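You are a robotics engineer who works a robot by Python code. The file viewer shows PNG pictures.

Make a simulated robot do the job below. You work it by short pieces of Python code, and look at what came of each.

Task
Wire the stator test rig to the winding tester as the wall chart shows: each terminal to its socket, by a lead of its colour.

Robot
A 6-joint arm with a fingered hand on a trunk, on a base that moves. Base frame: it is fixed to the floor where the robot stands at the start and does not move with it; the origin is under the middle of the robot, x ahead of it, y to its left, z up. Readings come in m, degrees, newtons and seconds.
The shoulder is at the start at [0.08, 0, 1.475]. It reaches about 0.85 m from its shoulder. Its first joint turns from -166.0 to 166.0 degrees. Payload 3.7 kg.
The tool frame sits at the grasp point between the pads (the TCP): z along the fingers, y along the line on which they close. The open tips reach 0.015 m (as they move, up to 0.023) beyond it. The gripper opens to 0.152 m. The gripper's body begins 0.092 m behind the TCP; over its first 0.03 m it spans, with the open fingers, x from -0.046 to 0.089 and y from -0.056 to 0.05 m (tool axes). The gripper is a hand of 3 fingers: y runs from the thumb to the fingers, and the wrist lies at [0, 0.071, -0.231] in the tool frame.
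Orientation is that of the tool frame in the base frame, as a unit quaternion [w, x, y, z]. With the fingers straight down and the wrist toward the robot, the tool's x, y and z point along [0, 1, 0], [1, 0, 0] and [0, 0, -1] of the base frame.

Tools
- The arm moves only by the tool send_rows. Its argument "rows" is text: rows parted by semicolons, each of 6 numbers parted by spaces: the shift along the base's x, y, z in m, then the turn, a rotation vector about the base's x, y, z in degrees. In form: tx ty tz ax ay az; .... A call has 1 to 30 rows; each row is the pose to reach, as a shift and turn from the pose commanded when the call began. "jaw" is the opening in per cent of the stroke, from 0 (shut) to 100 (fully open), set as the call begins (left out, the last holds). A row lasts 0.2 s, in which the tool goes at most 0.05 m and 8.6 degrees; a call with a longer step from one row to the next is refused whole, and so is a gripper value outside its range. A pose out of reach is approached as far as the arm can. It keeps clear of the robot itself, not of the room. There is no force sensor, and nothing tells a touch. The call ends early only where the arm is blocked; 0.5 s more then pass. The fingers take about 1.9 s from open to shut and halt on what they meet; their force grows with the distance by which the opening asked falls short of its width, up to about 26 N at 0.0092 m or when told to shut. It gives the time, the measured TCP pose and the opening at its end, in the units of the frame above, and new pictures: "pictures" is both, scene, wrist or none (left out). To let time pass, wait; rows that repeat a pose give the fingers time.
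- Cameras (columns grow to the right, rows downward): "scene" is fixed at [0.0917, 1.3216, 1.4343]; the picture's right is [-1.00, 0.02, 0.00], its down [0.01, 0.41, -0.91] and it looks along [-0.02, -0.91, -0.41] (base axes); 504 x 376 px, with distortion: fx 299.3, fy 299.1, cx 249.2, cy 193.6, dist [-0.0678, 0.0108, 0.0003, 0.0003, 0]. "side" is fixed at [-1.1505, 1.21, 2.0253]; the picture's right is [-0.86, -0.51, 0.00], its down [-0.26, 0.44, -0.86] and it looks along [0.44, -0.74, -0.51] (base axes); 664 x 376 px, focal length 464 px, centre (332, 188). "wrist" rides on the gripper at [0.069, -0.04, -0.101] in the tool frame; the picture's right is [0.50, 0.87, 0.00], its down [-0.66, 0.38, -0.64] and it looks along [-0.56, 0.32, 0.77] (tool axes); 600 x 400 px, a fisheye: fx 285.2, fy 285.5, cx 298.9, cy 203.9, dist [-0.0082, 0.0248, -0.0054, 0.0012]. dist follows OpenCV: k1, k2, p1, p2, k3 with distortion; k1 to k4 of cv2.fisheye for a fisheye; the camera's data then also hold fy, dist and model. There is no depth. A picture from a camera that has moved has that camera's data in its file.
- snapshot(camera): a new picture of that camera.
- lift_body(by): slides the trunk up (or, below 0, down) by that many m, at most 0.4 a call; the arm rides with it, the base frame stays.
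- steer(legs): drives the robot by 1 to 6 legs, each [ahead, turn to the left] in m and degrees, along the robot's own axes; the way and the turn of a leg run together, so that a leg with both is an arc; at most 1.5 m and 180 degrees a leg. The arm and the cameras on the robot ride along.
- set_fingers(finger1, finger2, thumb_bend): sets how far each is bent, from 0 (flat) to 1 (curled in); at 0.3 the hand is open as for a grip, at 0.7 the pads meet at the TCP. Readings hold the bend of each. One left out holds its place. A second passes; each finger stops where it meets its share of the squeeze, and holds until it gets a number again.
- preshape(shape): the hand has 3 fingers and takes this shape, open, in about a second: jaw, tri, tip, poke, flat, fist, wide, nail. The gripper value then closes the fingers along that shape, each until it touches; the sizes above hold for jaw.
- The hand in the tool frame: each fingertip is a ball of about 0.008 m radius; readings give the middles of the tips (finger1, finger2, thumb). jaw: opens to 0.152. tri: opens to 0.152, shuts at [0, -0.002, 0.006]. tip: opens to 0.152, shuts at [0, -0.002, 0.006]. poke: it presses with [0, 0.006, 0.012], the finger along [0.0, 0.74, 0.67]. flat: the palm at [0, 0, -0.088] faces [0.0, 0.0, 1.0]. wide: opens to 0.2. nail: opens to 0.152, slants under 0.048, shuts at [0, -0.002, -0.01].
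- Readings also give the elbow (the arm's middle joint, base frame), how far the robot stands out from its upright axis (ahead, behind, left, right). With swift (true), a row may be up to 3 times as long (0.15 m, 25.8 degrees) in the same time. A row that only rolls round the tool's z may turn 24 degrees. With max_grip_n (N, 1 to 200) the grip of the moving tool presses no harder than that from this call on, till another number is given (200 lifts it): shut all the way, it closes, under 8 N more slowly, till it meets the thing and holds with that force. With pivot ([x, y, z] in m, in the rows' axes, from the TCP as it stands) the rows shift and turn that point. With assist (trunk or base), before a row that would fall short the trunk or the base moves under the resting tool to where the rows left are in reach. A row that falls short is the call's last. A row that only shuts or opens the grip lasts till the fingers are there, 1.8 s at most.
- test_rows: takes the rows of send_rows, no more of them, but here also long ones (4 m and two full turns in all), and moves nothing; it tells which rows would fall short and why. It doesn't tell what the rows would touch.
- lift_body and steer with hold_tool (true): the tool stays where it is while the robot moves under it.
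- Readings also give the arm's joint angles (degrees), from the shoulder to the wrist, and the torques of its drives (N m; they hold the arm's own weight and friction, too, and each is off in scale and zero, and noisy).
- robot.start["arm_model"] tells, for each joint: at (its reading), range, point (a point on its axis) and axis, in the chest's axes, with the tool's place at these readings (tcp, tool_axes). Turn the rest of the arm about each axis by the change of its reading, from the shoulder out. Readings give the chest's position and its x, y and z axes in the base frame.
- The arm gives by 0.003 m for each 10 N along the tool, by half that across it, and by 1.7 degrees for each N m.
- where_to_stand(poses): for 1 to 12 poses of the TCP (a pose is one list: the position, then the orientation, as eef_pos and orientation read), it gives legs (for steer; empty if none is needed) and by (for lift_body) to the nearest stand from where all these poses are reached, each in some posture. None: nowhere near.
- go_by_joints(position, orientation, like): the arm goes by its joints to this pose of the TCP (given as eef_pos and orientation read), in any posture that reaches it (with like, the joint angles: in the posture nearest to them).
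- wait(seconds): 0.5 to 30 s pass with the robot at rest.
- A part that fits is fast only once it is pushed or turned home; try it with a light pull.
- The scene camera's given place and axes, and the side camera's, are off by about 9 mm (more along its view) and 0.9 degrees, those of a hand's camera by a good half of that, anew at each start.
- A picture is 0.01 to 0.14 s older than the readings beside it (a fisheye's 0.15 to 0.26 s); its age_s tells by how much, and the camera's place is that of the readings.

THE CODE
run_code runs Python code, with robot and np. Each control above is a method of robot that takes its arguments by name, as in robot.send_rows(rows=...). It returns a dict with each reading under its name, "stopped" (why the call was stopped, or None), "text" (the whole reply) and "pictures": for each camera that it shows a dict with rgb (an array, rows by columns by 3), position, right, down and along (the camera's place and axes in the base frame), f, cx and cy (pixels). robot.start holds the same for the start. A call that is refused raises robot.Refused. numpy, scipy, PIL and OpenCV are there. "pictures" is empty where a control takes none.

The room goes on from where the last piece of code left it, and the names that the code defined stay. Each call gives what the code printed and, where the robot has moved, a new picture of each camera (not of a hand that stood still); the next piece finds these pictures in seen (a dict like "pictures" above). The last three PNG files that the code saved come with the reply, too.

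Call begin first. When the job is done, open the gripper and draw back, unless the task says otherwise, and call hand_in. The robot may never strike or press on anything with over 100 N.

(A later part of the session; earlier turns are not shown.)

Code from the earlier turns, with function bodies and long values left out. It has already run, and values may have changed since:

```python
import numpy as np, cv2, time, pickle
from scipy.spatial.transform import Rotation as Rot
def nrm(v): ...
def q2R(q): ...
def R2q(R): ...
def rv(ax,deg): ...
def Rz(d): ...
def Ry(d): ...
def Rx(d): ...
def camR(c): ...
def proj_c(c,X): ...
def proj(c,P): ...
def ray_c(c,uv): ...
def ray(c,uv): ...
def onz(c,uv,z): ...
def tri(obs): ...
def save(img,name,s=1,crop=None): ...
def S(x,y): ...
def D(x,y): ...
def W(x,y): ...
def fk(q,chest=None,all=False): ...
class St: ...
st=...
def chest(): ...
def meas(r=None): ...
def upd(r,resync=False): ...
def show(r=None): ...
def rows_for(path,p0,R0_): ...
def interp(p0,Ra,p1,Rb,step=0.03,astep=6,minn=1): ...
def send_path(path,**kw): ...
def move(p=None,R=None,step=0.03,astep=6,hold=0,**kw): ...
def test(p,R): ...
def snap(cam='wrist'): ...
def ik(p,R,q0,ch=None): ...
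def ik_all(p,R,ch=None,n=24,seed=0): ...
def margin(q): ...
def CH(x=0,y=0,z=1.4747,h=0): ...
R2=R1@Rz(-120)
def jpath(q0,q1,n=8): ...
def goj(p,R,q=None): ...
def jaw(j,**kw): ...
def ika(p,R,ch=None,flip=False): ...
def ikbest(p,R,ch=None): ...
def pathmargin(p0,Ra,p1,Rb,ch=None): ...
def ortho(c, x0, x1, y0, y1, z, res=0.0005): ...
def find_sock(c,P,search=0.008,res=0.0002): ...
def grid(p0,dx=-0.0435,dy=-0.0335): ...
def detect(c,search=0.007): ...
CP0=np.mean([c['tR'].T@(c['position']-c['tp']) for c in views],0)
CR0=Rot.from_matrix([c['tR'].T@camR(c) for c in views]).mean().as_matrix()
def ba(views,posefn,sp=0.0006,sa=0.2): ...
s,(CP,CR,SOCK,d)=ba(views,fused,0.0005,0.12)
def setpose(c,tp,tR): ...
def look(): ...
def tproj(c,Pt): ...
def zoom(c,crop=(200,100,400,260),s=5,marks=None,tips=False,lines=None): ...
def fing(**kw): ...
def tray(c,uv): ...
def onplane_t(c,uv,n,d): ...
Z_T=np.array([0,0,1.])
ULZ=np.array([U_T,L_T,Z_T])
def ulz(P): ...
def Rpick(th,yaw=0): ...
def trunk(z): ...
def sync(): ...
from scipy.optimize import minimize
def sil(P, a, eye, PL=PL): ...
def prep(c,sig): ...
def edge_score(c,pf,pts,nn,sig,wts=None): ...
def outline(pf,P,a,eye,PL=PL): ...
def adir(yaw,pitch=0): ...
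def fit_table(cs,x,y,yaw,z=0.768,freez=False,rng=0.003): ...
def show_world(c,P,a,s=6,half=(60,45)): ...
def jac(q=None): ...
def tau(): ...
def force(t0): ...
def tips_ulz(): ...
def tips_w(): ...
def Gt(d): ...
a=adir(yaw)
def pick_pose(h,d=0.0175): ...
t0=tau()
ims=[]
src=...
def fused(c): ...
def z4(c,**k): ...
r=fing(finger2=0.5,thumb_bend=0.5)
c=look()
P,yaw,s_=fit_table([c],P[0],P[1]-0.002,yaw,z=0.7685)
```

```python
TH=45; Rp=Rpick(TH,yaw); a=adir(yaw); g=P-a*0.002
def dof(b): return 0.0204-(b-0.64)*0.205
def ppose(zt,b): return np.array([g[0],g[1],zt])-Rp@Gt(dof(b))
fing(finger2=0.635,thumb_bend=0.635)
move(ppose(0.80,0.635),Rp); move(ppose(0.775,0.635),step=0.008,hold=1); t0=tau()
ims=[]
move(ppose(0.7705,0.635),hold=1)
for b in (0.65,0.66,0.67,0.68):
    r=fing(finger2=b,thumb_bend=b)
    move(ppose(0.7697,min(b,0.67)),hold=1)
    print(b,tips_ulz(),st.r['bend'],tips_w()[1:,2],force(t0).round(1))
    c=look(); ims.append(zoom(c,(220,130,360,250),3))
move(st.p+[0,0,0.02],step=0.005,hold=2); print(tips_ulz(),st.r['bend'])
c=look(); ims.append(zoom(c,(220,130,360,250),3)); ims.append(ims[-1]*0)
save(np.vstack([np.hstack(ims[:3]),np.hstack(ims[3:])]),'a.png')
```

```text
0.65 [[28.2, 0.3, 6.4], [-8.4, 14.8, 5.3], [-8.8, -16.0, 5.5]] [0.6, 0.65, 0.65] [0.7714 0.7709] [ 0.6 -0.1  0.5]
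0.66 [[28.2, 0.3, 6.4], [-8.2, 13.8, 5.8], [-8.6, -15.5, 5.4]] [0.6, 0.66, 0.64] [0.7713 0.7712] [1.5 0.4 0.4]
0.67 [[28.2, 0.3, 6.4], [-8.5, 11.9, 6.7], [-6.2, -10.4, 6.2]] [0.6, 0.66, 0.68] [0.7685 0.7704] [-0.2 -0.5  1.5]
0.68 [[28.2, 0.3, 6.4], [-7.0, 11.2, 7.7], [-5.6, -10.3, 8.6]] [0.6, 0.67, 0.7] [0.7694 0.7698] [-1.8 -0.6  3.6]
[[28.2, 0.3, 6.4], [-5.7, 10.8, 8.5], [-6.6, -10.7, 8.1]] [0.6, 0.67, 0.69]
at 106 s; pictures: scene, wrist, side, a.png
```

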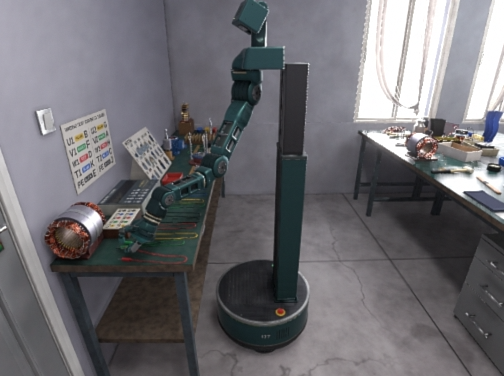

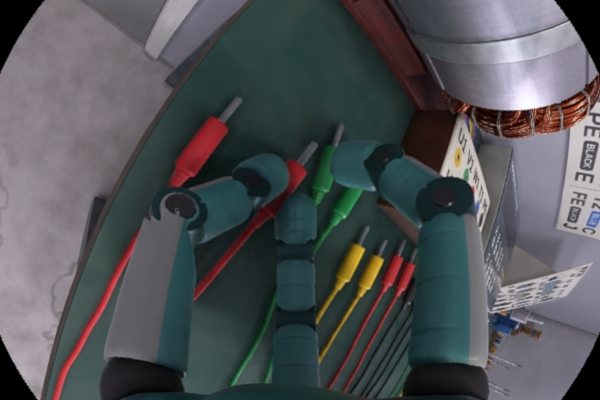

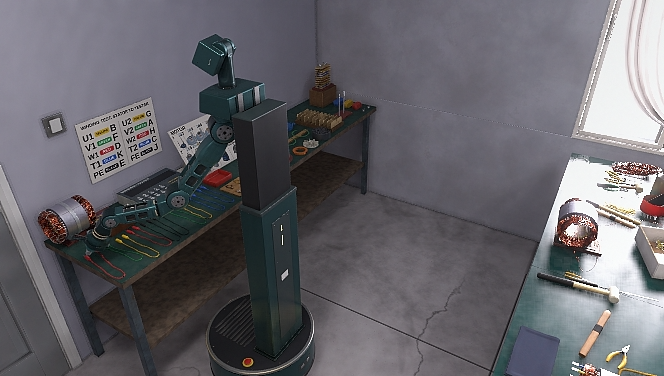

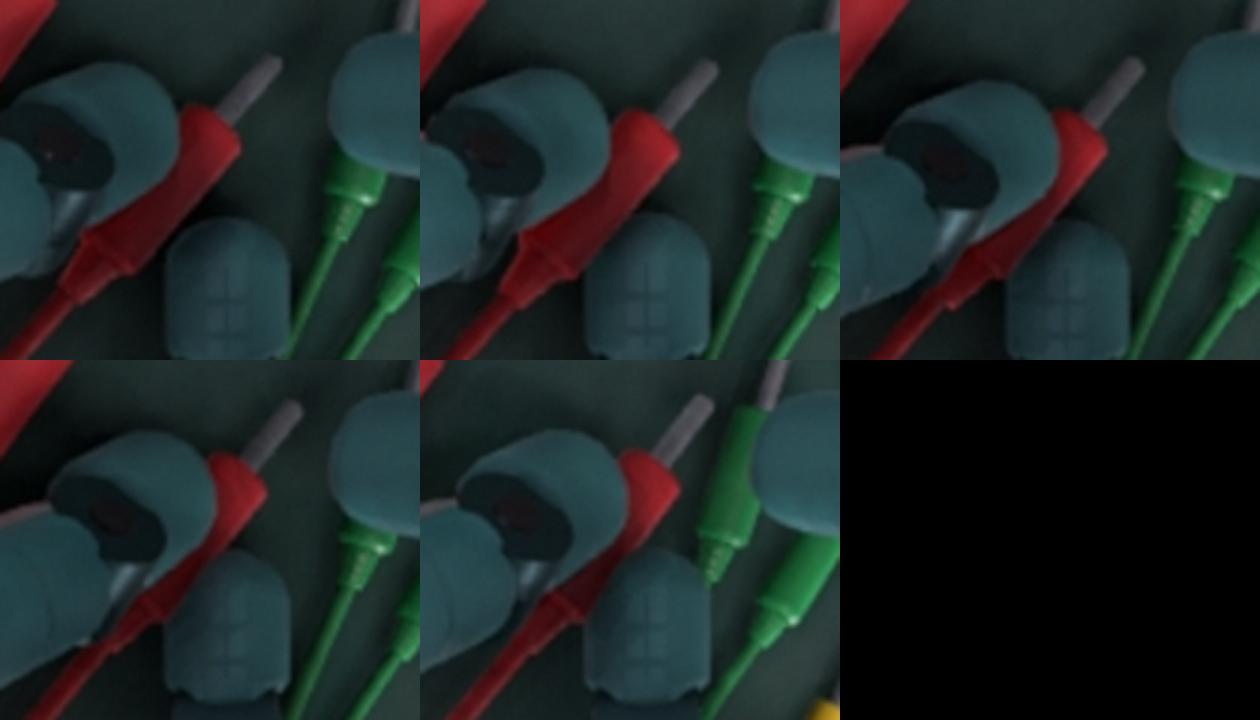

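```python
src=r'''
def hand_pose(v):
    # v: u,l,z of the centre (mm), angle from tool z toward finger1, angle toward finger2's side (deg)
    P=np.array(v[:3])/1000@ULZ; th,ph=np.radians(v[3]),np.radians(v[4])
    return P,np.array([np.sin(th)*np.cos(ph),np.sin(ph),np.cos(th)*np.cos(ph)])@ULZ
def fing_caps(tips):
    caps=[]
    for t in tips:
        rad=nrm([t[0],t[1],0]); j=t+rad*0.011+[0,0,-0.022]; k=j+rad*0.022+[0,0,-0.027]
        caps+= [(t,j,0.0098),(j,k,0.0115)]
    return caps
def hidden(pts,caps):
    out=np.zeros(len(pts),bool); d=pts-CP; L=np.linalg.norm(d,axis=1); d=d/L[:,None]
    for A_,B_,r in caps:
        for s in np.linspace(0,1,6):
            C=A_+(B_-A_)*s-CP; t=d@C; dist=np.linalg.norm(C-d*t[:,None],axis=1)
            out|=(dist<r)&(t<L+0.002)
    return out
def fit_hand(c,v0,lprior=None,sl=0.7,sphi=6,spread=2.0):
    pf=lambda X:tproj(c,X); caps=fing_caps(c['tips']); t=ulz(c['tips'])*1000
    if lprior is None: lprior=(t[1,1]+t[2,1])/2
    S=np.array([1,1,1,3,3.])
    def mk(v):
        P,a=hand_pose(v); pts,nn,tag=sil(P,a,CP); w=(~hidden(pts,caps))*np.array([1,1.3,1.3,1.5,2.0])[tag]; return w
    def sc(x,sig,w):
        v=x*S; P,a=hand_pose(v); pts,nn,tag=sil(P,a,CP)
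        if len(pts)!=len(w): w=mk(v)
        return -edge_score(c,pf,pts,nn,sig,w).sum()/w.sum()+0.01*((v[1]-lprior)/sl)**2+0.01*(v[4]/sphi)**2
    rng=np.random.default_rng(0); v0=np.array(v0,float); w=mk(v0)
    X=[v0/S]+[v0/S+rng.normal(size=5)*[1,0.2,1,1,0.6]*spread for _ in range(250)]
    X=sorted(X,key=lambda x:sc(x,1.2,w))[:3]; best=None
    for x in X:
        for sig in (1.1,0.6):
            w=mk(x*S)
            s=minimize(sc,x,args=(sig,w),method='Nelder-Mead',options=dict(initial_simplex=np.vstack([x,x+np.eye(5)*0.5]),xatol=0.03,fatol=5e-4,maxfev=500)); x=s.x
        if best is None or s.fun<best[0]: best=(s.fun,x*S)
    return best[1],-best[0]
def show_hand(c,v,crop=(230,115,350,235),s=5,**k):
    P,a=hand_pose(v); return zoom(c,crop,s,lines=outline(lambda X:tproj(c,X),P,a,CP),**k)
def tip_t(v):
    P,a=hand_pose(v); return P+a*0.033
'''
open('h12.py','w').write(src); exec(src)
v,s_=fit_hand(c,[-7,0,9,45,0]); print(v,s_,ulz(tip_t(v))); ims=[show_hand(c,v)]
upd(robot.wait(seconds=5)); move(st.p+[0,0,0.04],step=0.01,hold=1); c=look(); print(tips_ulz())
v,s_=fit_hand(c,v); print(v,s_,ulz(tip_t(v))); ims.append(show_hand(c,v))
save(np.hstack(ims),'a.png')
```

```text
[-6.9157  0.5065 10.8832 44.9585 -4.2433] 2.9732025586669533 [ 0.0163 -0.0019  0.0342]
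[[28.2, 0.3, 6.4], [-5.7, 10.8, 8.5], [-6.6, -10.7, 8.1]]
[-6.9765  0.575  10.4397 45.9298 -5.0982] 2.740886977198775 [ 0.0166 -0.0024  0.0333]
at 113 s; pictures: scene, wrist, side, a.png
```

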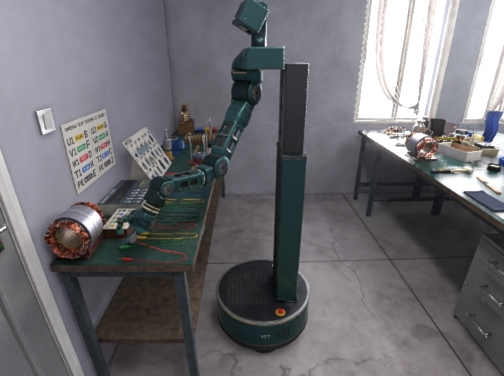

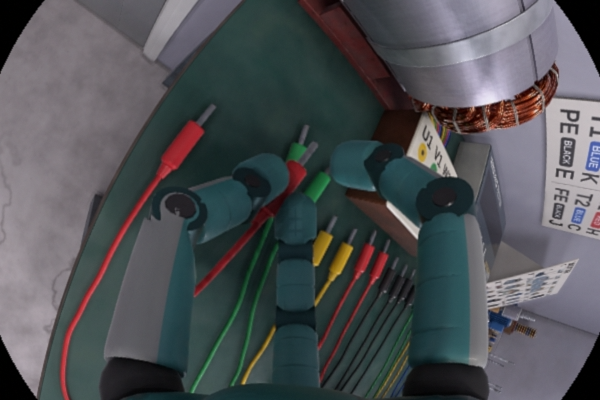

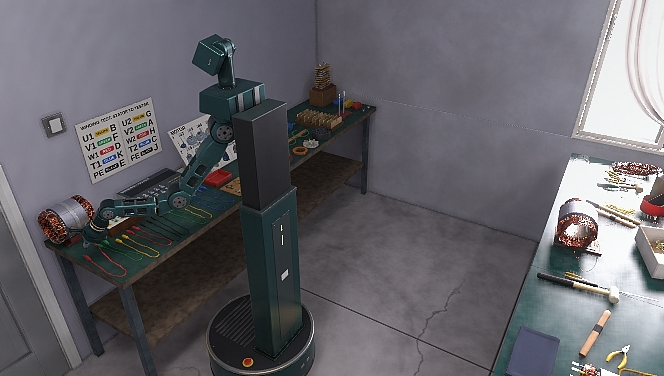

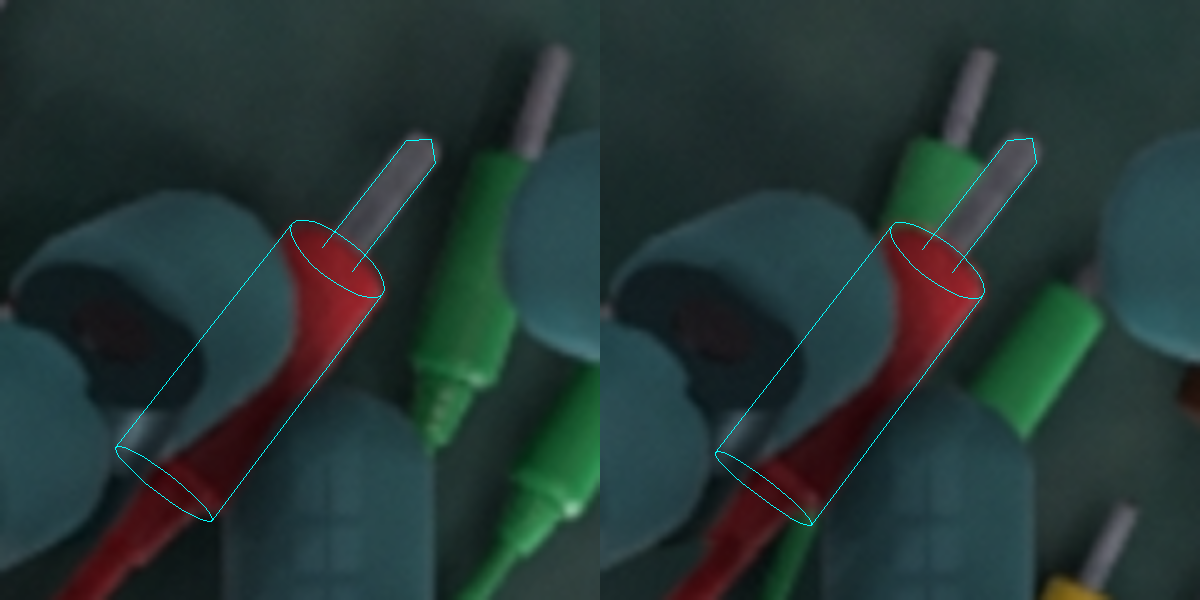

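```python
src=r'''
def Rroll(el,roll,az=0): return Rz(az)@Ry(-(90-el))@R2@Rz(roll)
def Rins(v,az=0):
    # tool orientation with the pin straight down and the fingers heading toward azimuth az
    P,a=hand_pose(v); h=nrm(Z_T-a*(a@Z_T)); hw=np.array([np.cos(np.radians(az)),np.sin(np.radians(az)),0]); aw=np.array([0,0,-1.])
    return np.array([aw,hw,np.cross(aw,hw)]).T@np.array([a,h,np.cross(a,h)])
'''
open('h13.py','w').write(src); exec(src)
for pos in ([0.55,0.28,0.90],[0.58,0.15,0.92],[0.58,0.0,0.92],[0.58,-0.12,0.92]):
  for el in (45,30,15):
    for zt in (1.3,1.38):
        o=[ikbest(pos,Rroll(el,ro),CH(z=zt)) for ro in (0,30,60,90,120,150,180)]
        print(pos,el,zt,[round(m) for q,m in o],[int(q[6]) if q is not None else None for q,m in o])
for n in ('U1','PE','A','E','K'):
    R=Rins(v); p=SOCK[n]-R@tip_t(v)
    print(n,[(zt,round(ikbest(p+[0,0,-0.018],R,CH(z=zt))[1]),round(ikbest(p+[0,0,0.07],R,CH(z=zt))[1])) for zt in (1.25,1.3,1.35,1.38,1.42)],ikbest(p,R,CH(z=1.35))[0].round(0))
```

```text
[0.55, 0.28, 0.9] 45 1.3 [32, 46, 29, 13, 56, 43, 24] [82, 106, 142, -159, -114, -86, -64]
[0.55, 0.28, 0.9] 45 1.38 [48, 60, 27, 41, 68, 46, 30] [77, 100, 144, -131, -91, -68, -47]
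[0.55, 0.28, 0.9] 30 1.3 [46, 47, 20, 52, 64, 44, 27] [78, 101, 151, -119, -86, -65, -46]
[0.55, 0.28, 0.9] 30 1.38 [61, 64, 31, 42, 50, 41, 29] [75, 94, -140, -82, -62, -43, -25]
[0.55, 0.28, 0.9] 15 1.3 [50, 54, 35, 28, 37, 36, 25] [76, 97, -108, -77, -60, -42, -24]
[0.55, 0.28, 0.9] 15 1.38 [68, 56, 2, 15, -99, -99, -99] [76, 24, -74, -58, None, None, None]
[0.58, 0.15, 0.92] 45 1.3 [20, 37, 36, 9, 35, 44, 34] [69, 90, 116, 163, -136, -102, -79]
[0.58, 0.15, 0.92] 45 1.38 [35, 50, 50, 4, 56, 59, 41] [62, 80, 104, 167, -110, -83, -64]
[0.58, 0.15, 0.92] 30 1.3 [36, 37, 40, -4, 47, 50, 42] [60, 76, 96, -175, -94, -74, -59]
[0.58, 0.15, 0.92] 30 1.38 [50, 52, 57, 6, 44, 60, 44] [52, 62, 61, -47, -61, -52, -40]
[0.58, 0.15, 0.92] 15 1.3 [39, 43, 49, -6, 29, 49, 43] [49, 52, 28, -41, -50, -44, -33]
[0.58, 0.15, 0.92] 15 1.38 [55, 62, 24, -10, 17, 41, 40] [38, 21, -18, -36, -33, -24, -14]
[0.58, 0.0, 0.92] 45 1.3 [9, 28, 35, 33, -8, 33, 35] [54, 74, 94, 123, -179, -123, -94]
[0.58, 0.0, 0.92] 45 1.38 [22, 39, 49, 49, -8, 49, 49] [44, 61, 78, 100, -179, -100, -78]
[0.58, 0.0, 0.92] 30 1.3 [25, 36, 38, 40, -7, 40, 38] [41, 56, 69, 82, -178, -82, -69]
[0.58, 0.0, 0.92] 30 1.38 [38, 52, 55, 53, -16, 53, 55] [30, 40, 47, 43, 0, -43, -47]
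[0.58, 0.0, 0.92] 15 1.3 [37, 43, 48, 36, -16, 36, 48] [24, 31, 33, 25, 0, -25, -33]
[0.58, 0.0, 0.92] 15 1.38 [54, 60, 54, 20, -16, 21, 54] [9, 11, 10, 5, 0, -5, -10]
[0.58, -0.12, 0.92] 45 1.3 [3, 18, 37, 41, 29, 18, 35] [40, 62, 82, 105, 142, -154, -111]
[0.58, -0.12, 0.92] 45 1.38 [14, 27, 44, 56, 53, 23, 49] [29, 49, 66, 85, 115, -148, -97]
[0.58, -0.12, 0.92] 30 1.3 [16, 28, 45, 47, 45, 29, 38] [27, 45, 60, 75, 94, -143, -88]
[0.58, -0.12, 0.92] 30 1.38 [27, 36, 48, 62, 40, -8, 55] [15, 29, 42, 52, 56, 17, -56]
[0.58, -0.12, 0.92] 15 1.3 [30, 37, 47, 48, 24, -10, 48] [10, 23, 34, 42, 44, 24, -30]
[0.58, -0.12, 0.92] 15 1.38 [40, 41, 44, 38, 13, -13, 33] [-3, 5, 14, 23, 29, 27, 9]
Traceback (most recent call last):
  File "code26", line 17, in <module>
    print(n,[(zt,round(ikbest(p+[0,0,-0.018],R,CH(z=zt))[1]),round(ikbest(p+[0,0,0.07],R,CH(z=zt))[1])) for zt in (1.25,1.3,1.35,1.38,1.42)],ikbest(p,R,CH(z=1.35))[0].round(0))
                                                                                                                                             ^^^^^^^^^^^^^^^^^^^^^^^^^^^^^^^
AttributeError: 'NoneType' object has no attribute 'round'
at 113 s; pictures: none, as the robot has not moved
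```

```python
for pos in ([0.55,0.28,0.90],[0.58,0.15,0.90],[0.60,0.0,0.90],[0.58,-0.12,0.90]):
  for el in (30,15):
    for zt in (1.3,1.38):
        o=[ikbest(pos,Rroll(el,-ro),CH(z=zt)) for ro in (0,30,60,90,120,150,180)]
        print(pos,el,zt,[round(m) for q,m in o],[int(q[6]) if q is not None else None for q,m in o])
for n in ('U1','U2','PE','A','E','K'):
    R=Rins(v); p=SOCK[n]-R@tip_t(v)
    print(n,[(zt,round(ikbest(p+[0,0,-0.018],R,CH(z=zt))[1]),round(ikbest(p+[0,0,0.07],R,CH(z=zt))[1])) for zt in (1.25,1.3,1.35,1.38,1.42)],ikbest(p,R,CH(z=1.3))[0].round(0))
```

```text
[0.55, 0.28, 0.9] 30 1.3 [46, 29, 15, 9, 9, 15, 27] [78, 59, 38, 16, -5, -26, -46]
[0.55, 0.28, 0.9] 30 1.38 [61, 46, 31, 23, 21, 23, 29] [75, 58, 42, 24, 7, -8, -25]
[0.55, 0.28, 0.9] 15 1.3 [50, 48, 32, 22, 19, 20, 25] [76, 60, 44, 26, 9, -7, -24]
[0.55, 0.28, 0.9] 15 1.38 [68, 65, 48, 36, 29, 25, -99] [76, 64, 51, 38, 26, 18, None]
[0.58, 0.15, 0.9] 30 1.3 [39, 25, 14, 12, 17, 27, 42] [58, 41, 21, 0, -21, -39, -54]
[0.58, 0.15, 0.9] 30 1.38 [54, 41, 31, 26, 28, 34, 45] [50, 38, 23, 7, -8, -22, -35]
[0.58, 0.15, 0.9] 15 1.3 [42, 41, 35, 30, 30, 34, 42] [47, 38, 25, 10, -4, -17, -29]
[0.58, 0.15, 0.9] 15 1.38 [60, 57, 52, 43, 39, 38, 39] [34, 36, 30, 21, 11, 1, -8]
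[0.6, 0.0, 0.9] 30 1.3 [30, 19, 15, 19, 30, 44, 46] [38, 20, 0, -20, -38, -52, -64]
[0.6, 0.0, 0.9] 30 1.38 [43, 35, 32, 35, 43, 55, 64] [27, 14, 0, -14, -26, -36, -40]
[0.6, 0.0, 0.9] 15 1.3 [45, 41, 38, 41, 45, 50, 56] [21, 11, 0, -11, -21, -26, -27]
[0.6, 0.0, 0.9] 15 1.38 [59, 56, 55, 56, 59, 62, 50] [5, 3, 0, -3, -5, -5, -2]
[0.58, -0.12, 0.9] 30 1.3 [19, 13, 14, 23, 38, 39, 42] [24, 4, -17, -37, -54, -68, -82]
[0.58, -0.12, 0.9] 30 1.38 [30, 27, 30, 40, 53, 56, 60] [12, -3, -19, -33, -45, -52, -44]
[0.58, -0.12, 0.9] 15 1.3 [32, 31, 36, 39, 41, 46, 52] [7, -6, -20, -33, -41, -40, -18]
[0.58, -0.12, 0.9] 15 1.38 [42, 45, 53, 55, 59, 65, 27] [-8, -16, -24, -29, -27, -10, 16]
U1 [(1.25, 33, 26), (1.3, 37, 30), (1.35, -99, 34), (1.38, -99, 36), (1.42, -99, -99)] [-42.  36.   0.  49. -70. -80. -43.]
U2 [(1.25, 27, 21), (1.3, 31, 24), (1.35, 36, 28), (1.38, -99, 31), (1.42, -99, 34)] [-45.  28.   0.  63. -69. -85. -48.]
PE [(1.25, 41, 33), (1.3, 46, 38), (1.35, 50, 42), (1.38, 46, 45), (1.42, -99, 49)] [-27.  19.   0.  78. -65. -71. -61.]
A [(1.25, 47, 37), (1.3, 53, 43), (1.35, 58, 49), (1.38, 60, 52), (1.42, 44, 56)] [-17.  14.   0.  87. -60. -64. -70.]
E [(1.25, 50, 37), (1.3, 59, 44), (1.35, 71, 52), (1.38, 65, 58), (1.42, 51, 66)] [  4.  12.   0.  91. -47. -48. -86.]
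K [(1.25, 40, 27), (1.3, 49, 34), (1.35, 61, 42), (1.38, 69, 48), (1.42, 64, 56)] [  4.   4.   0. 101. -45. -50. -88.]
at 113 s; pictures: none, as the robot has not moved
```

```python
src=r'''
def chain(wps,step=0.025,astep=6):
    path=[]; p,R=st.p,st.R
    for q,Q in wps:
        q=p if q is None else np.array(q,float); Q=R if Q is None else Q
        path+=interp(p,R,q,Q,step,astep); p,R=q,Q
    return path
def check(path,ch=None):
    o=[ikbest(p,R,ch) for p,R in path]; m=min(x[1] for x in o)
    j=max([np.abs(a[0]-b[0]).max() for a,b in zip(o[:-1],o[1:]) if a[0] is not None and b[0] is not None]+[0])
    return round(m),round(j)
def go(wps,step=0.025,astep=6,hold=1,**kw):
    path=chain(wps,step,astep); m,j=check(path)
    if m<3 or j>25: raise RuntimeError('path margin %s jump %s'%(m,j))
    return send_path(path+[path[-1]]*hold,**kw)
'''
open('h14.py','w').write(src); exec(src)
go([([0.53,0.33,0.88],Rroll(35,0)),([0.55,0.22,0.90],Rroll(22,0))])
trunk(1.33)
R=Rins(v); p=SOCK['W1']+[0,0,0.04]-R@tip_t(v); print(p)
go([([0.55,0.21,0.90],Rroll(22,-60)),([0.56,0.2,0.90],Rroll(22,-120)),([0.58,0.19,0.90],Rroll(30,-180)),(p,R)])
c=look(); print(tips_ulz())
v,s_=fit_hand(c,v); print(v,s_,ulz(tip_t(v)))
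save(c['rgb'],'a.png',2); save(show_hand(c,v),'b.png')
```

```text
[0.6299 0.1899 0.8873]
[[28.2, 0.3, 6.4], [-6.0, 10.3, 6.1], [-6.2, -10.3, 6.0]]
[-6.4873  0.163   4.7398 53.3102 -6.7374] 1.7267076500669845 [ 0.0198 -0.0037  0.0243]
at 124 s; pictures: scene, wrist, side, a.png, b.png
```

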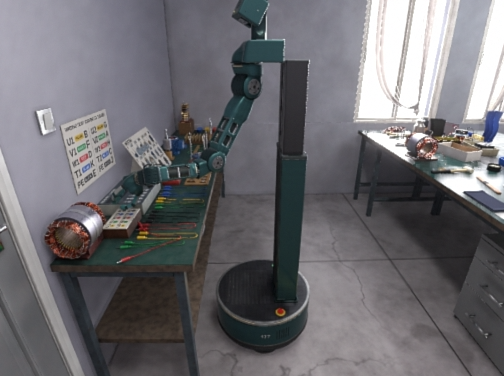

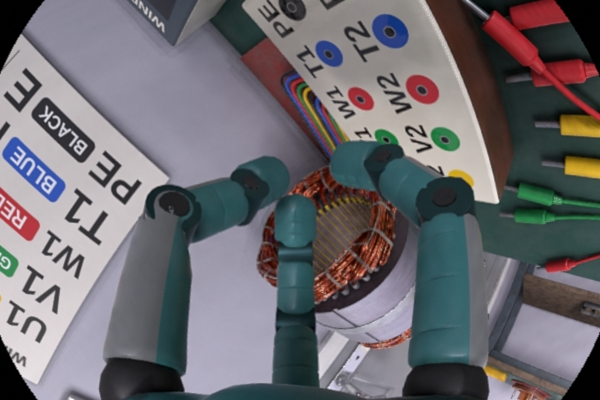

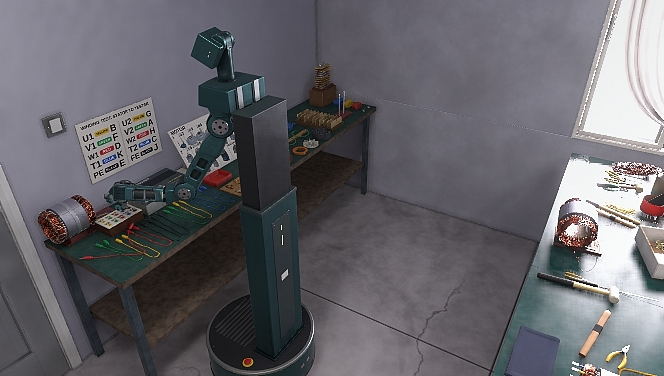

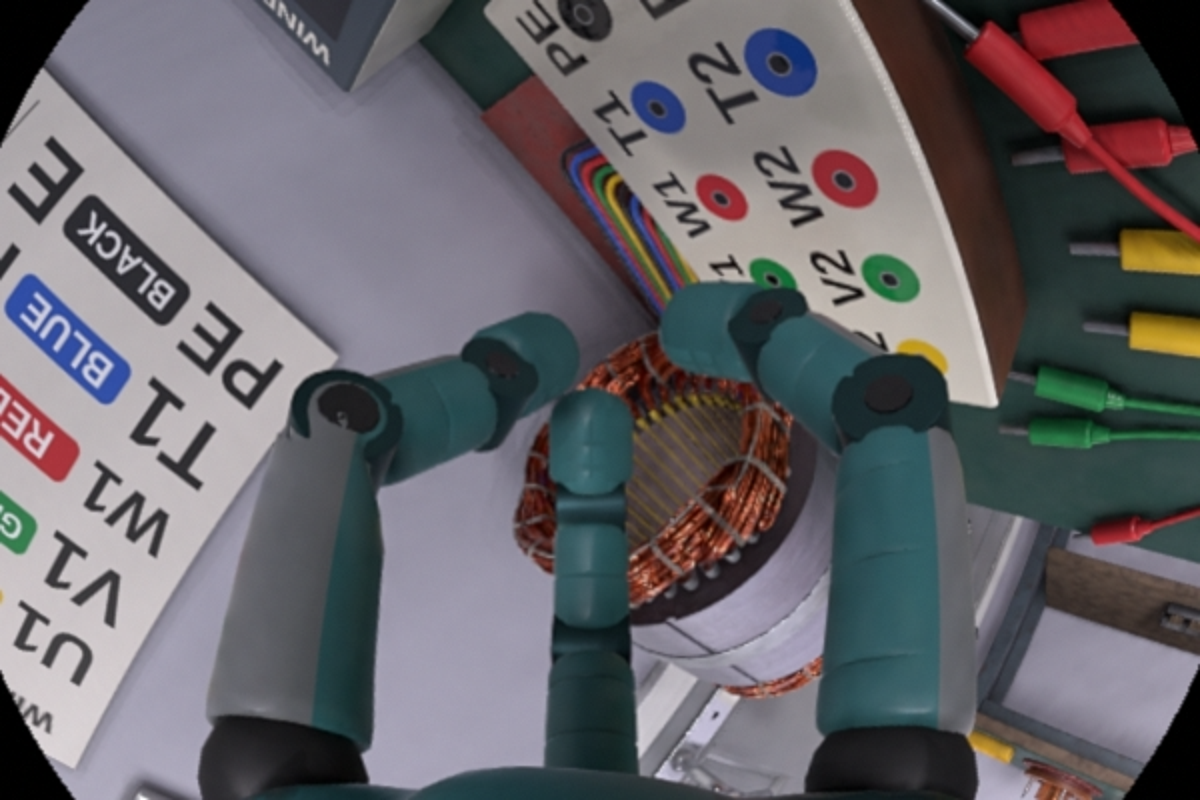

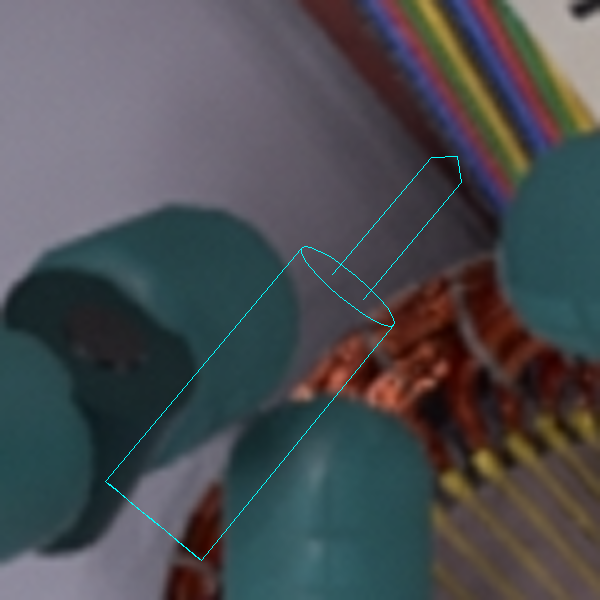

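```python
save(seen['side']['rgb'],'b.png',5,(60,170,240,300))
go([([0.58,0.19,0.91],Rroll(30,-180)),([0.56,0.2,0.91],Rroll(22,-120)),([0.55,0.21,0.91],Rroll(22,-60)),([0.53,0.22,0.91],Rroll(30,0)),([0.49,0.22,0.87],Rroll(50,0))],jaw=100)
c=look(); save(c['rgb'],'a.png',2)
```

```text
at 133 s; pictures: scene, wrist, side, b.png, a.png
```

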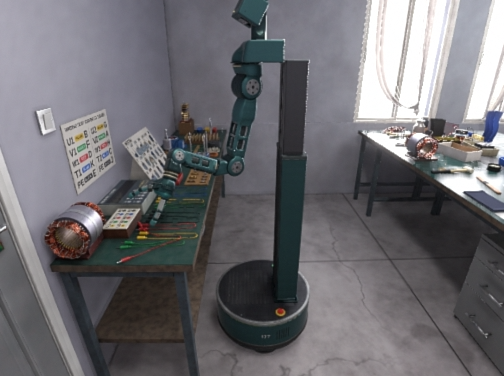

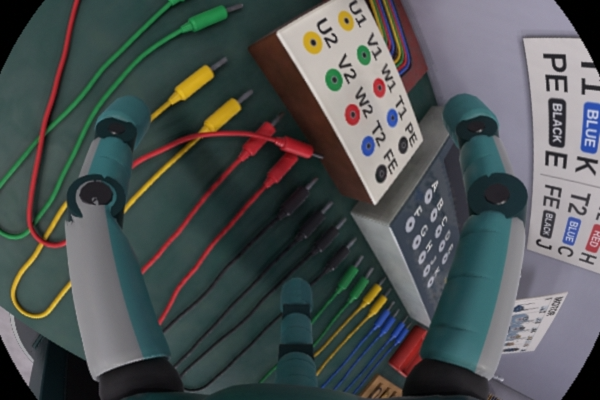

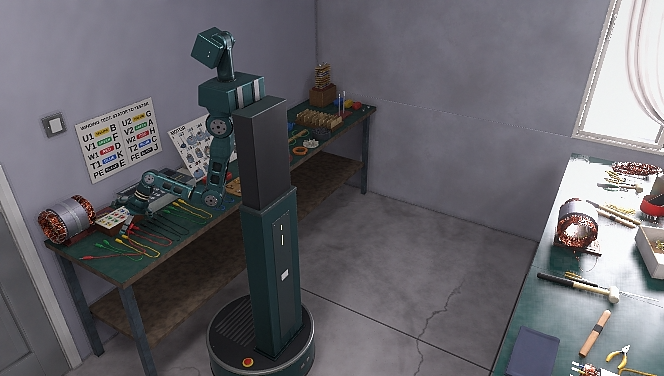

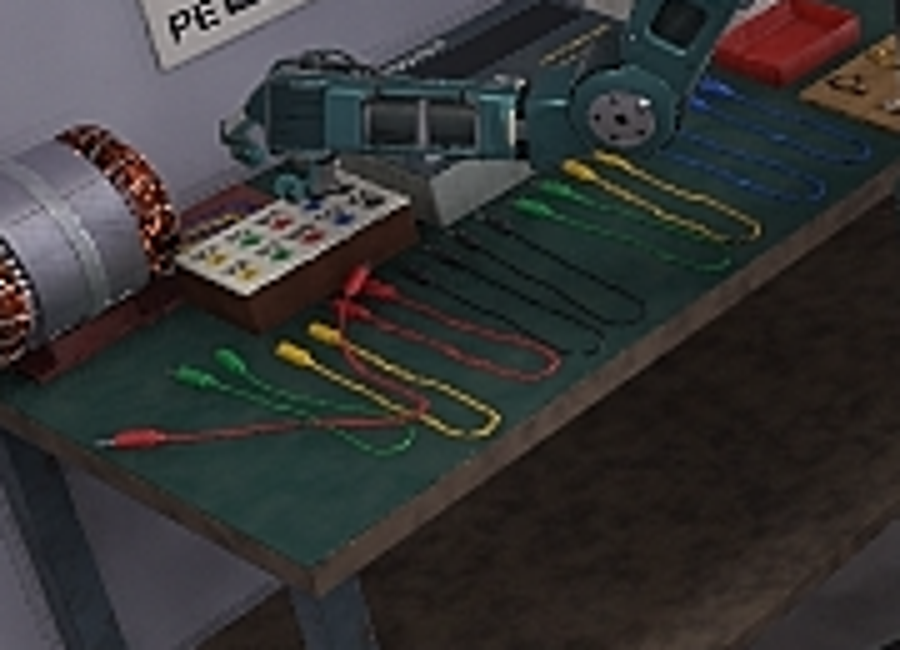

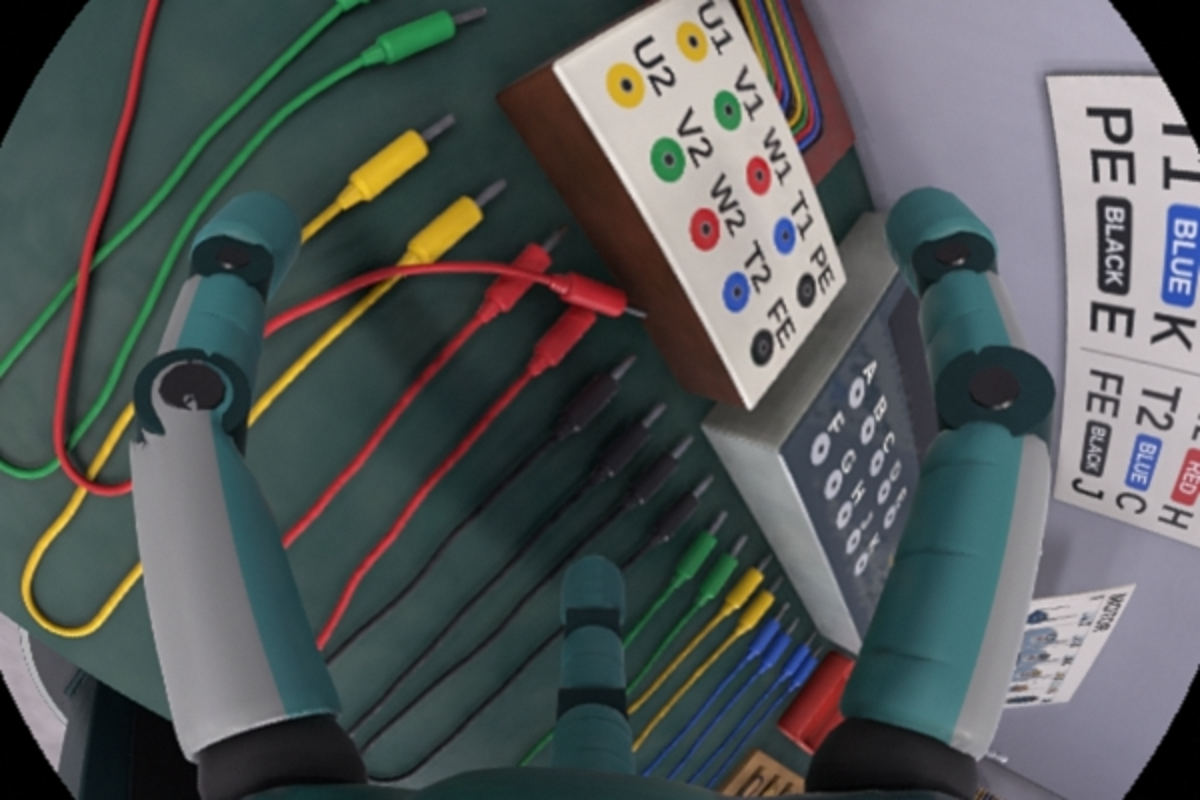

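```python
cs=[c]
go([([0.52,0.15,0.87],Rroll(65,0,-30))]); cs.append(look())
go([([0.50,0.38,0.86],Rroll(55,0,0))]); cs.append(look())
save(cs[1]['rgb'],'a.png',2); save(cs[2]['rgb'],'b.png',2)
for y in (0.43,0.3,0.15,0,-0.15,-0.25):
    print(y,[[round(ikbest([0.53,y,0.777],Ry(-(90-th))@Rz(-30)@R2,CH(z=z))[1]) for z in (1.25,1.3,1.35,1.4,1.45)] for th in (90,65,40)])
```

```text
0.43 [[-99, -99, -99, -99, -99], [51, 36, -99, -99, -99], [43, 34, -99, -99, -99]]
0.3 [[36, 44, -99, -99, -99], [49, 58, 59, 39, -99], [58, 70, 60, 36, -99]]
0.15 [[19, 27, 36, 26, -99], [35, 44, 52, 62, 40], [43, 54, 66, 60, 33]]
0 [[7, 15, 24, 28, -99], [21, 28, 36, 44, 41], [43, 49, 54, 60, 34]]
-0.15 [[2, 11, 14, -99, -99], [10, 17, 25, 35, -99], [24, 29, 35, 38, -99]]
-0.25 [[10, -99, -99, -99, -99], [8, 16, 28, -99, -99], [17, 23, 31, -99, -99]]
at 137 s; pictures: scene, wrist, side, a.png, b.png
```

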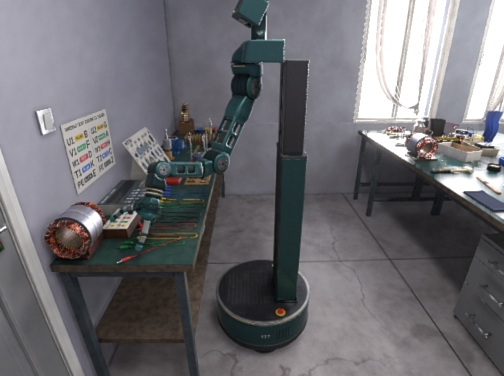

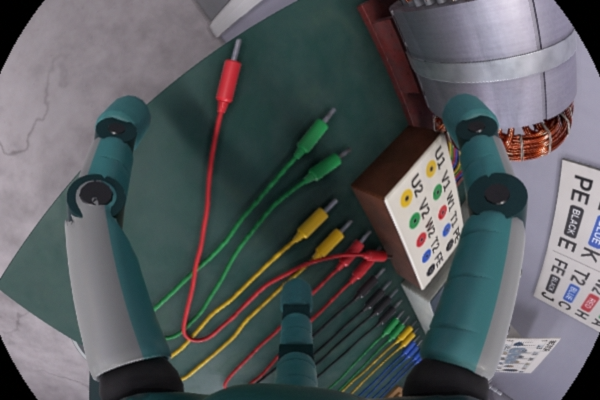

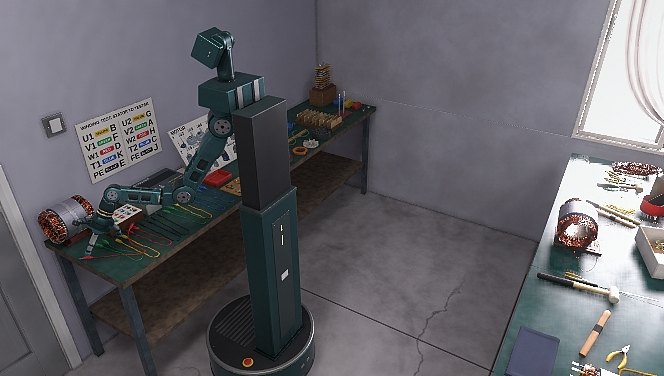

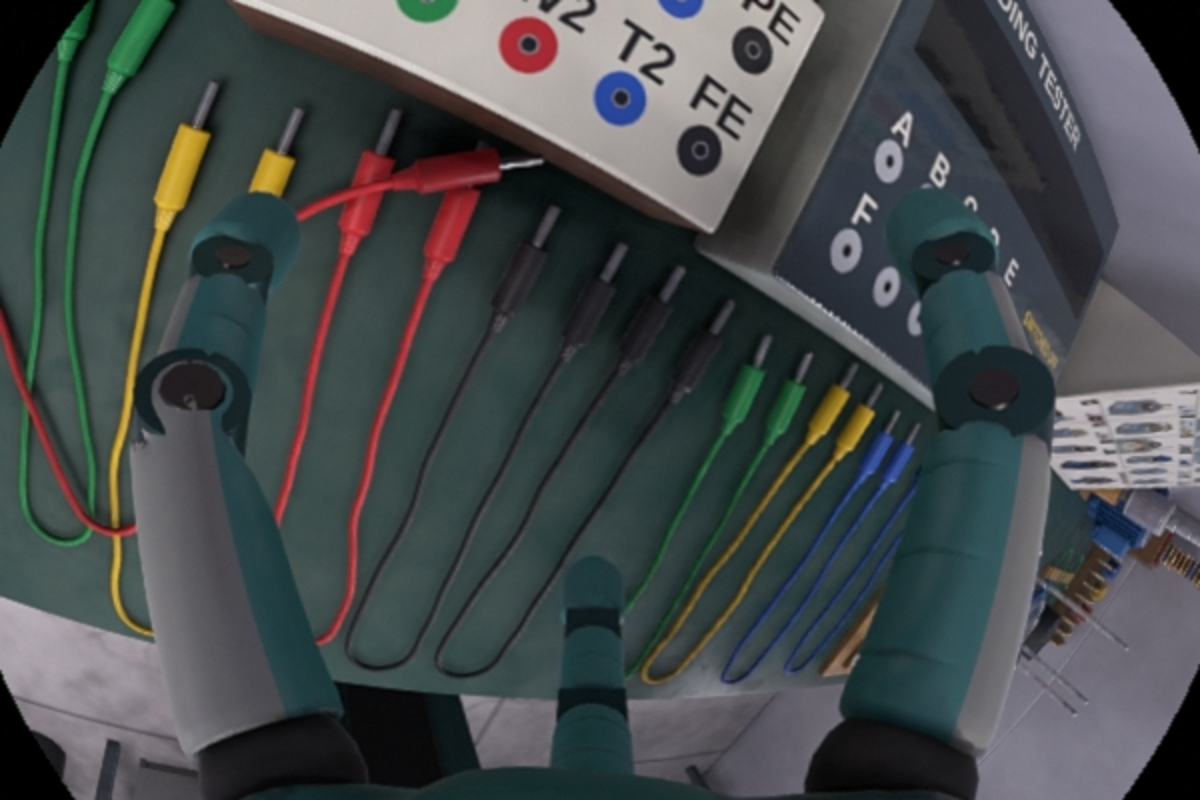

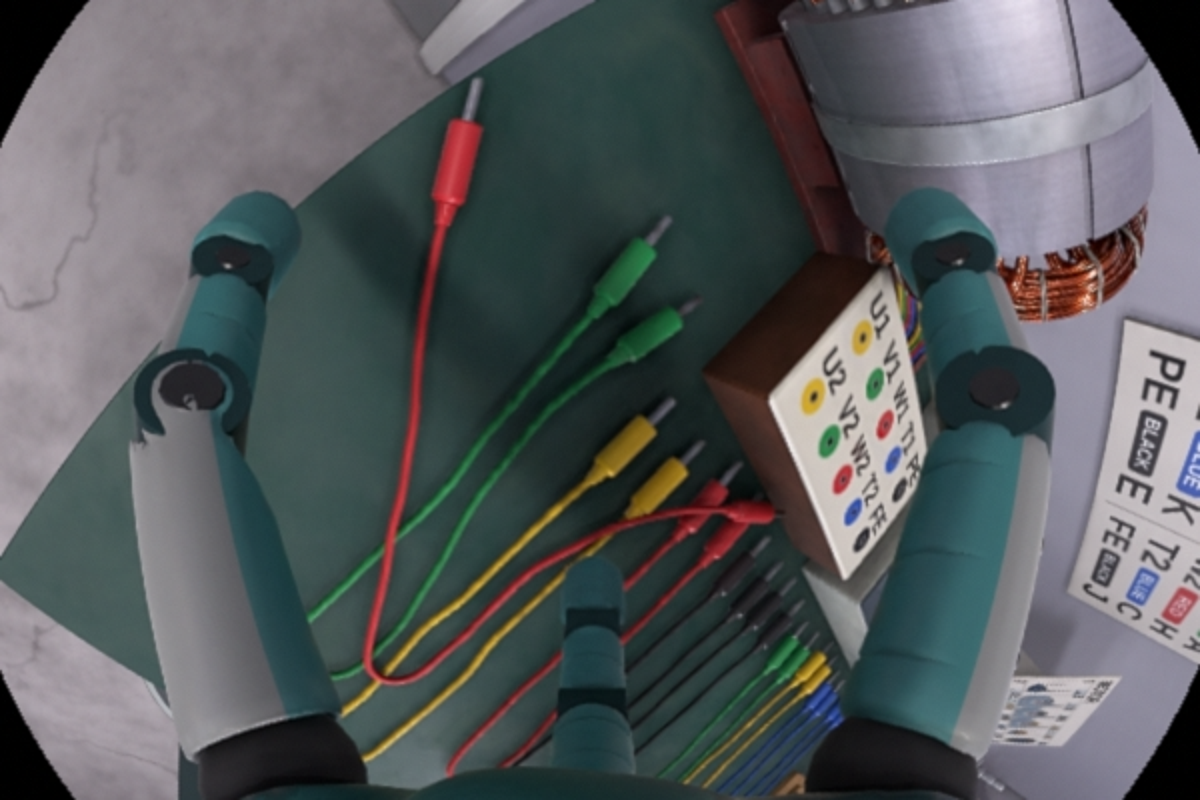

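```python
src=r'''
def dof(b): return 0.0204-(b-0.64)*0.205
def guess(c,front,rear,z=0.7685):
    A_,B_=onz(c,[front,rear],z); d=A_-B_
    return (A_+B_)/2,np.degrees(np.arctan2(d[1],d[0]))
def zz(c): return zoom(c,(220,125,360,245),3)
'''
open('h15.py','w').write(src); exec(src)
c=cs[2]
P,yaw=guess(c,(233,63),(224,101)); P,yaw,s_=fit_table([c],P[0],P[1],yaw,z=0.7685); print(P,yaw,s_)
TH=45; Rp=Rpick(TH,yaw); a=adir(yaw); g=P-a*0.002
def ppose(zt,b): return np.array([g[0],g[1],zt])-Rp@Gt(dof(b))
print([(z,ikbest(ppose(0.77,0.66),Rp,CH(z=z))[1]) for z in (1.25,1.28,1.3,1.33)])
trunk(1.28)
jaw(30); fing(finger1=0.6,finger2=0.62,thumb_bend=0.62)
go([(ppose(0.81,0.635),Rp)]); c=look()
P,yaw,s_=fit_table([c],P[0],P[1],yaw,z=0.7685); print(P,yaw,s_)
save(z4(c,lines=outline(lambda X:proj(c,X),P,adir(yaw),c['position'])),'a.png')
```

```text
[0.5335 0.4286 0.7685] 39.68171140310743 3.663503335190571
[(1.25, 39.21371892952938), (1.28, 45.23087270304471), (1.3, 40.9036904592908), (1.33, 21.079074988417716)]
[0.5373 0.435  0.7685] 37.93791878858686 1.9680910968229086
at 144 s; pictures: scene, wrist, side, a.png
```

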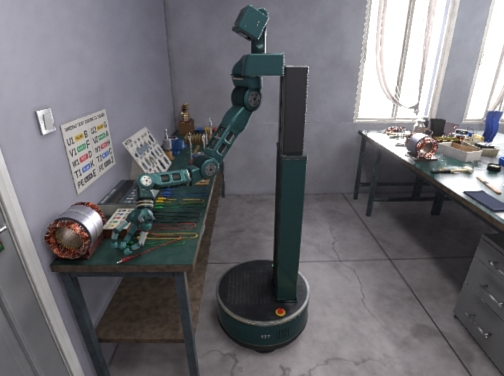

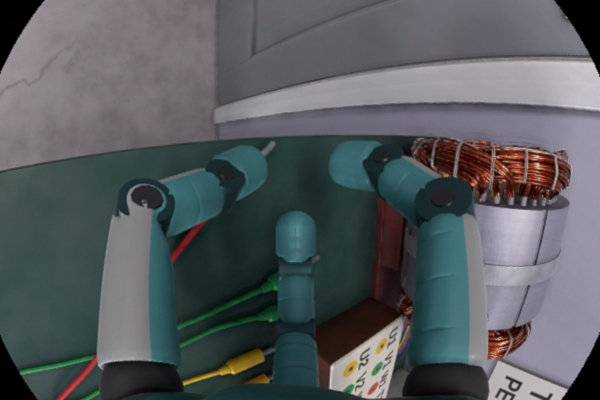

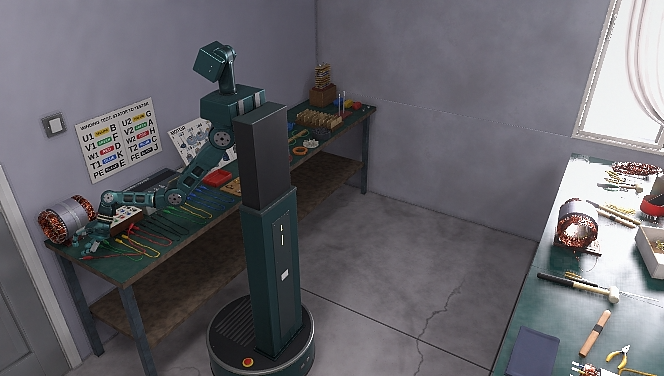

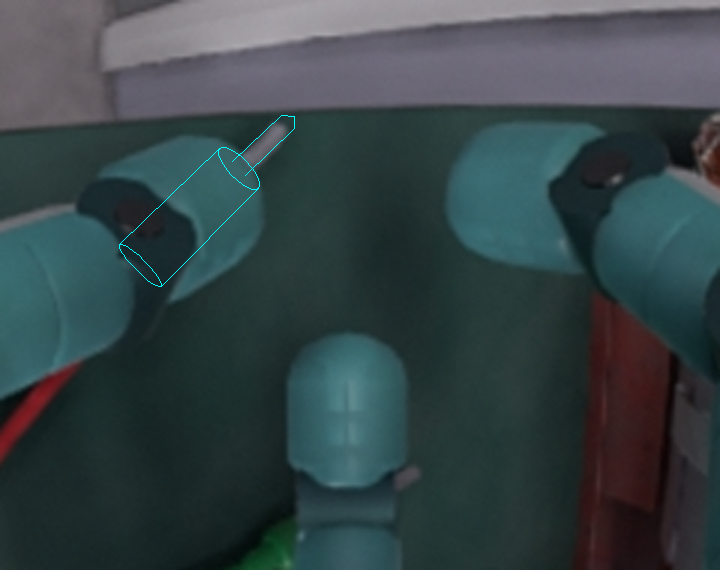

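```python
P=np.array([0.5335,0.4286,0.7685]); yaw=39.7
fing(finger2=0.635,thumb_bend=0.635)
move(ppose(0.776,0.635),step=0.008,hold=1); t0=tau(); ims=[]
move(ppose(0.7705,0.635),hold=1); c=look(); ims.append(zoom(c,(220,125,360,245),3,lines=outline(lambda X:proj(c,X),P,adir(yaw),c['position'])))
for b in (0.65,0.66,0.67,0.68):
    r=fing(finger2=b,thumb_bend=b)
    move(ppose(0.7693,min(b,0.67)),hold=1)
    print(b,tips_ulz(),st.r['bend'],tips_w()[1:,2],force(t0).round(1))
c=look(); ims.append(zz(c))
move(st.p+[0,-0.0,0.01],step=0.005,hold=1); move(st.p+[-0.01,-0.02,0.0],step=0.005,hold=1); print(tips_ulz(),st.r['bend'])
c=look(); ims.append(zz(c))
for b in (0.69,0.70,0.72):
    fing(finger2=b,thumb_bend=b); upd(robot.wait(seconds=2)); print(b,tips_ulz(),st.r['bend']); c=look(); ims.append(zz(c))
save(np.vstack([np.hstack(ims[:3]),np.hstack(ims[3:])]),'a.png')
```

```text
0.65 [[28.4, -0.2, 5.7], [-9.3, 16.3, 5.6], [-9.2, -15.4, 5.7]] [0.6, 0.65, 0.65] [0.7711 0.7712] [ 0.5 -0.   2.1]
0.66 [[28.4, -0.2, 5.7], [-8.4, 13.9, 6.2], [-9.1, -16.8, 3.9]] [0.6, 0.66, 0.62] [0.768  0.7692] [ 0.7 -1.3  1.7]
0.67 [[28.4, -0.2, 5.7], [-8.2, 14.0, 6.2], [-6.8, -12.0, 7.3]] [0.6, 0.66, 0.68] [0.7684 0.7687] [-1.  -1.5  4.5]
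0.68 [[28.4, -0.2, 5.7], [-5.0, 8.7, 6.7], [-6.4, -11.0, 8.9]] [0.6, 0.69, 0.7] [0.7719 0.7694] [-0.8 -2.1  5.7]
[[28.4, -0.2, 5.7], [-6.3, 11.7, 6.5], [-6.5, -9.6, 6.2]] [0.6, 0.67, 0.68]
0.69 [[28.4, -0.2, 5.7], [-5.9, 8.8, 5.4], [-5.1, -8.2, 5.4]] [0.6, 0.69, 0.69]
0.7 [[28.4, -0.2, 5.7], [-4.7, 7.9, 6.5], [-4.6, -7.7, 6.0]] [0.6, 0.69, 0.7]
0.72 [[28.4, -0.2, 5.7], [-4.1, 6.7, 4.5], [-4.1, -7.3, 5.6]] [0.6, 0.7, 0.7]
at 167 s; pictures: scene, wrist, side, a.png
```

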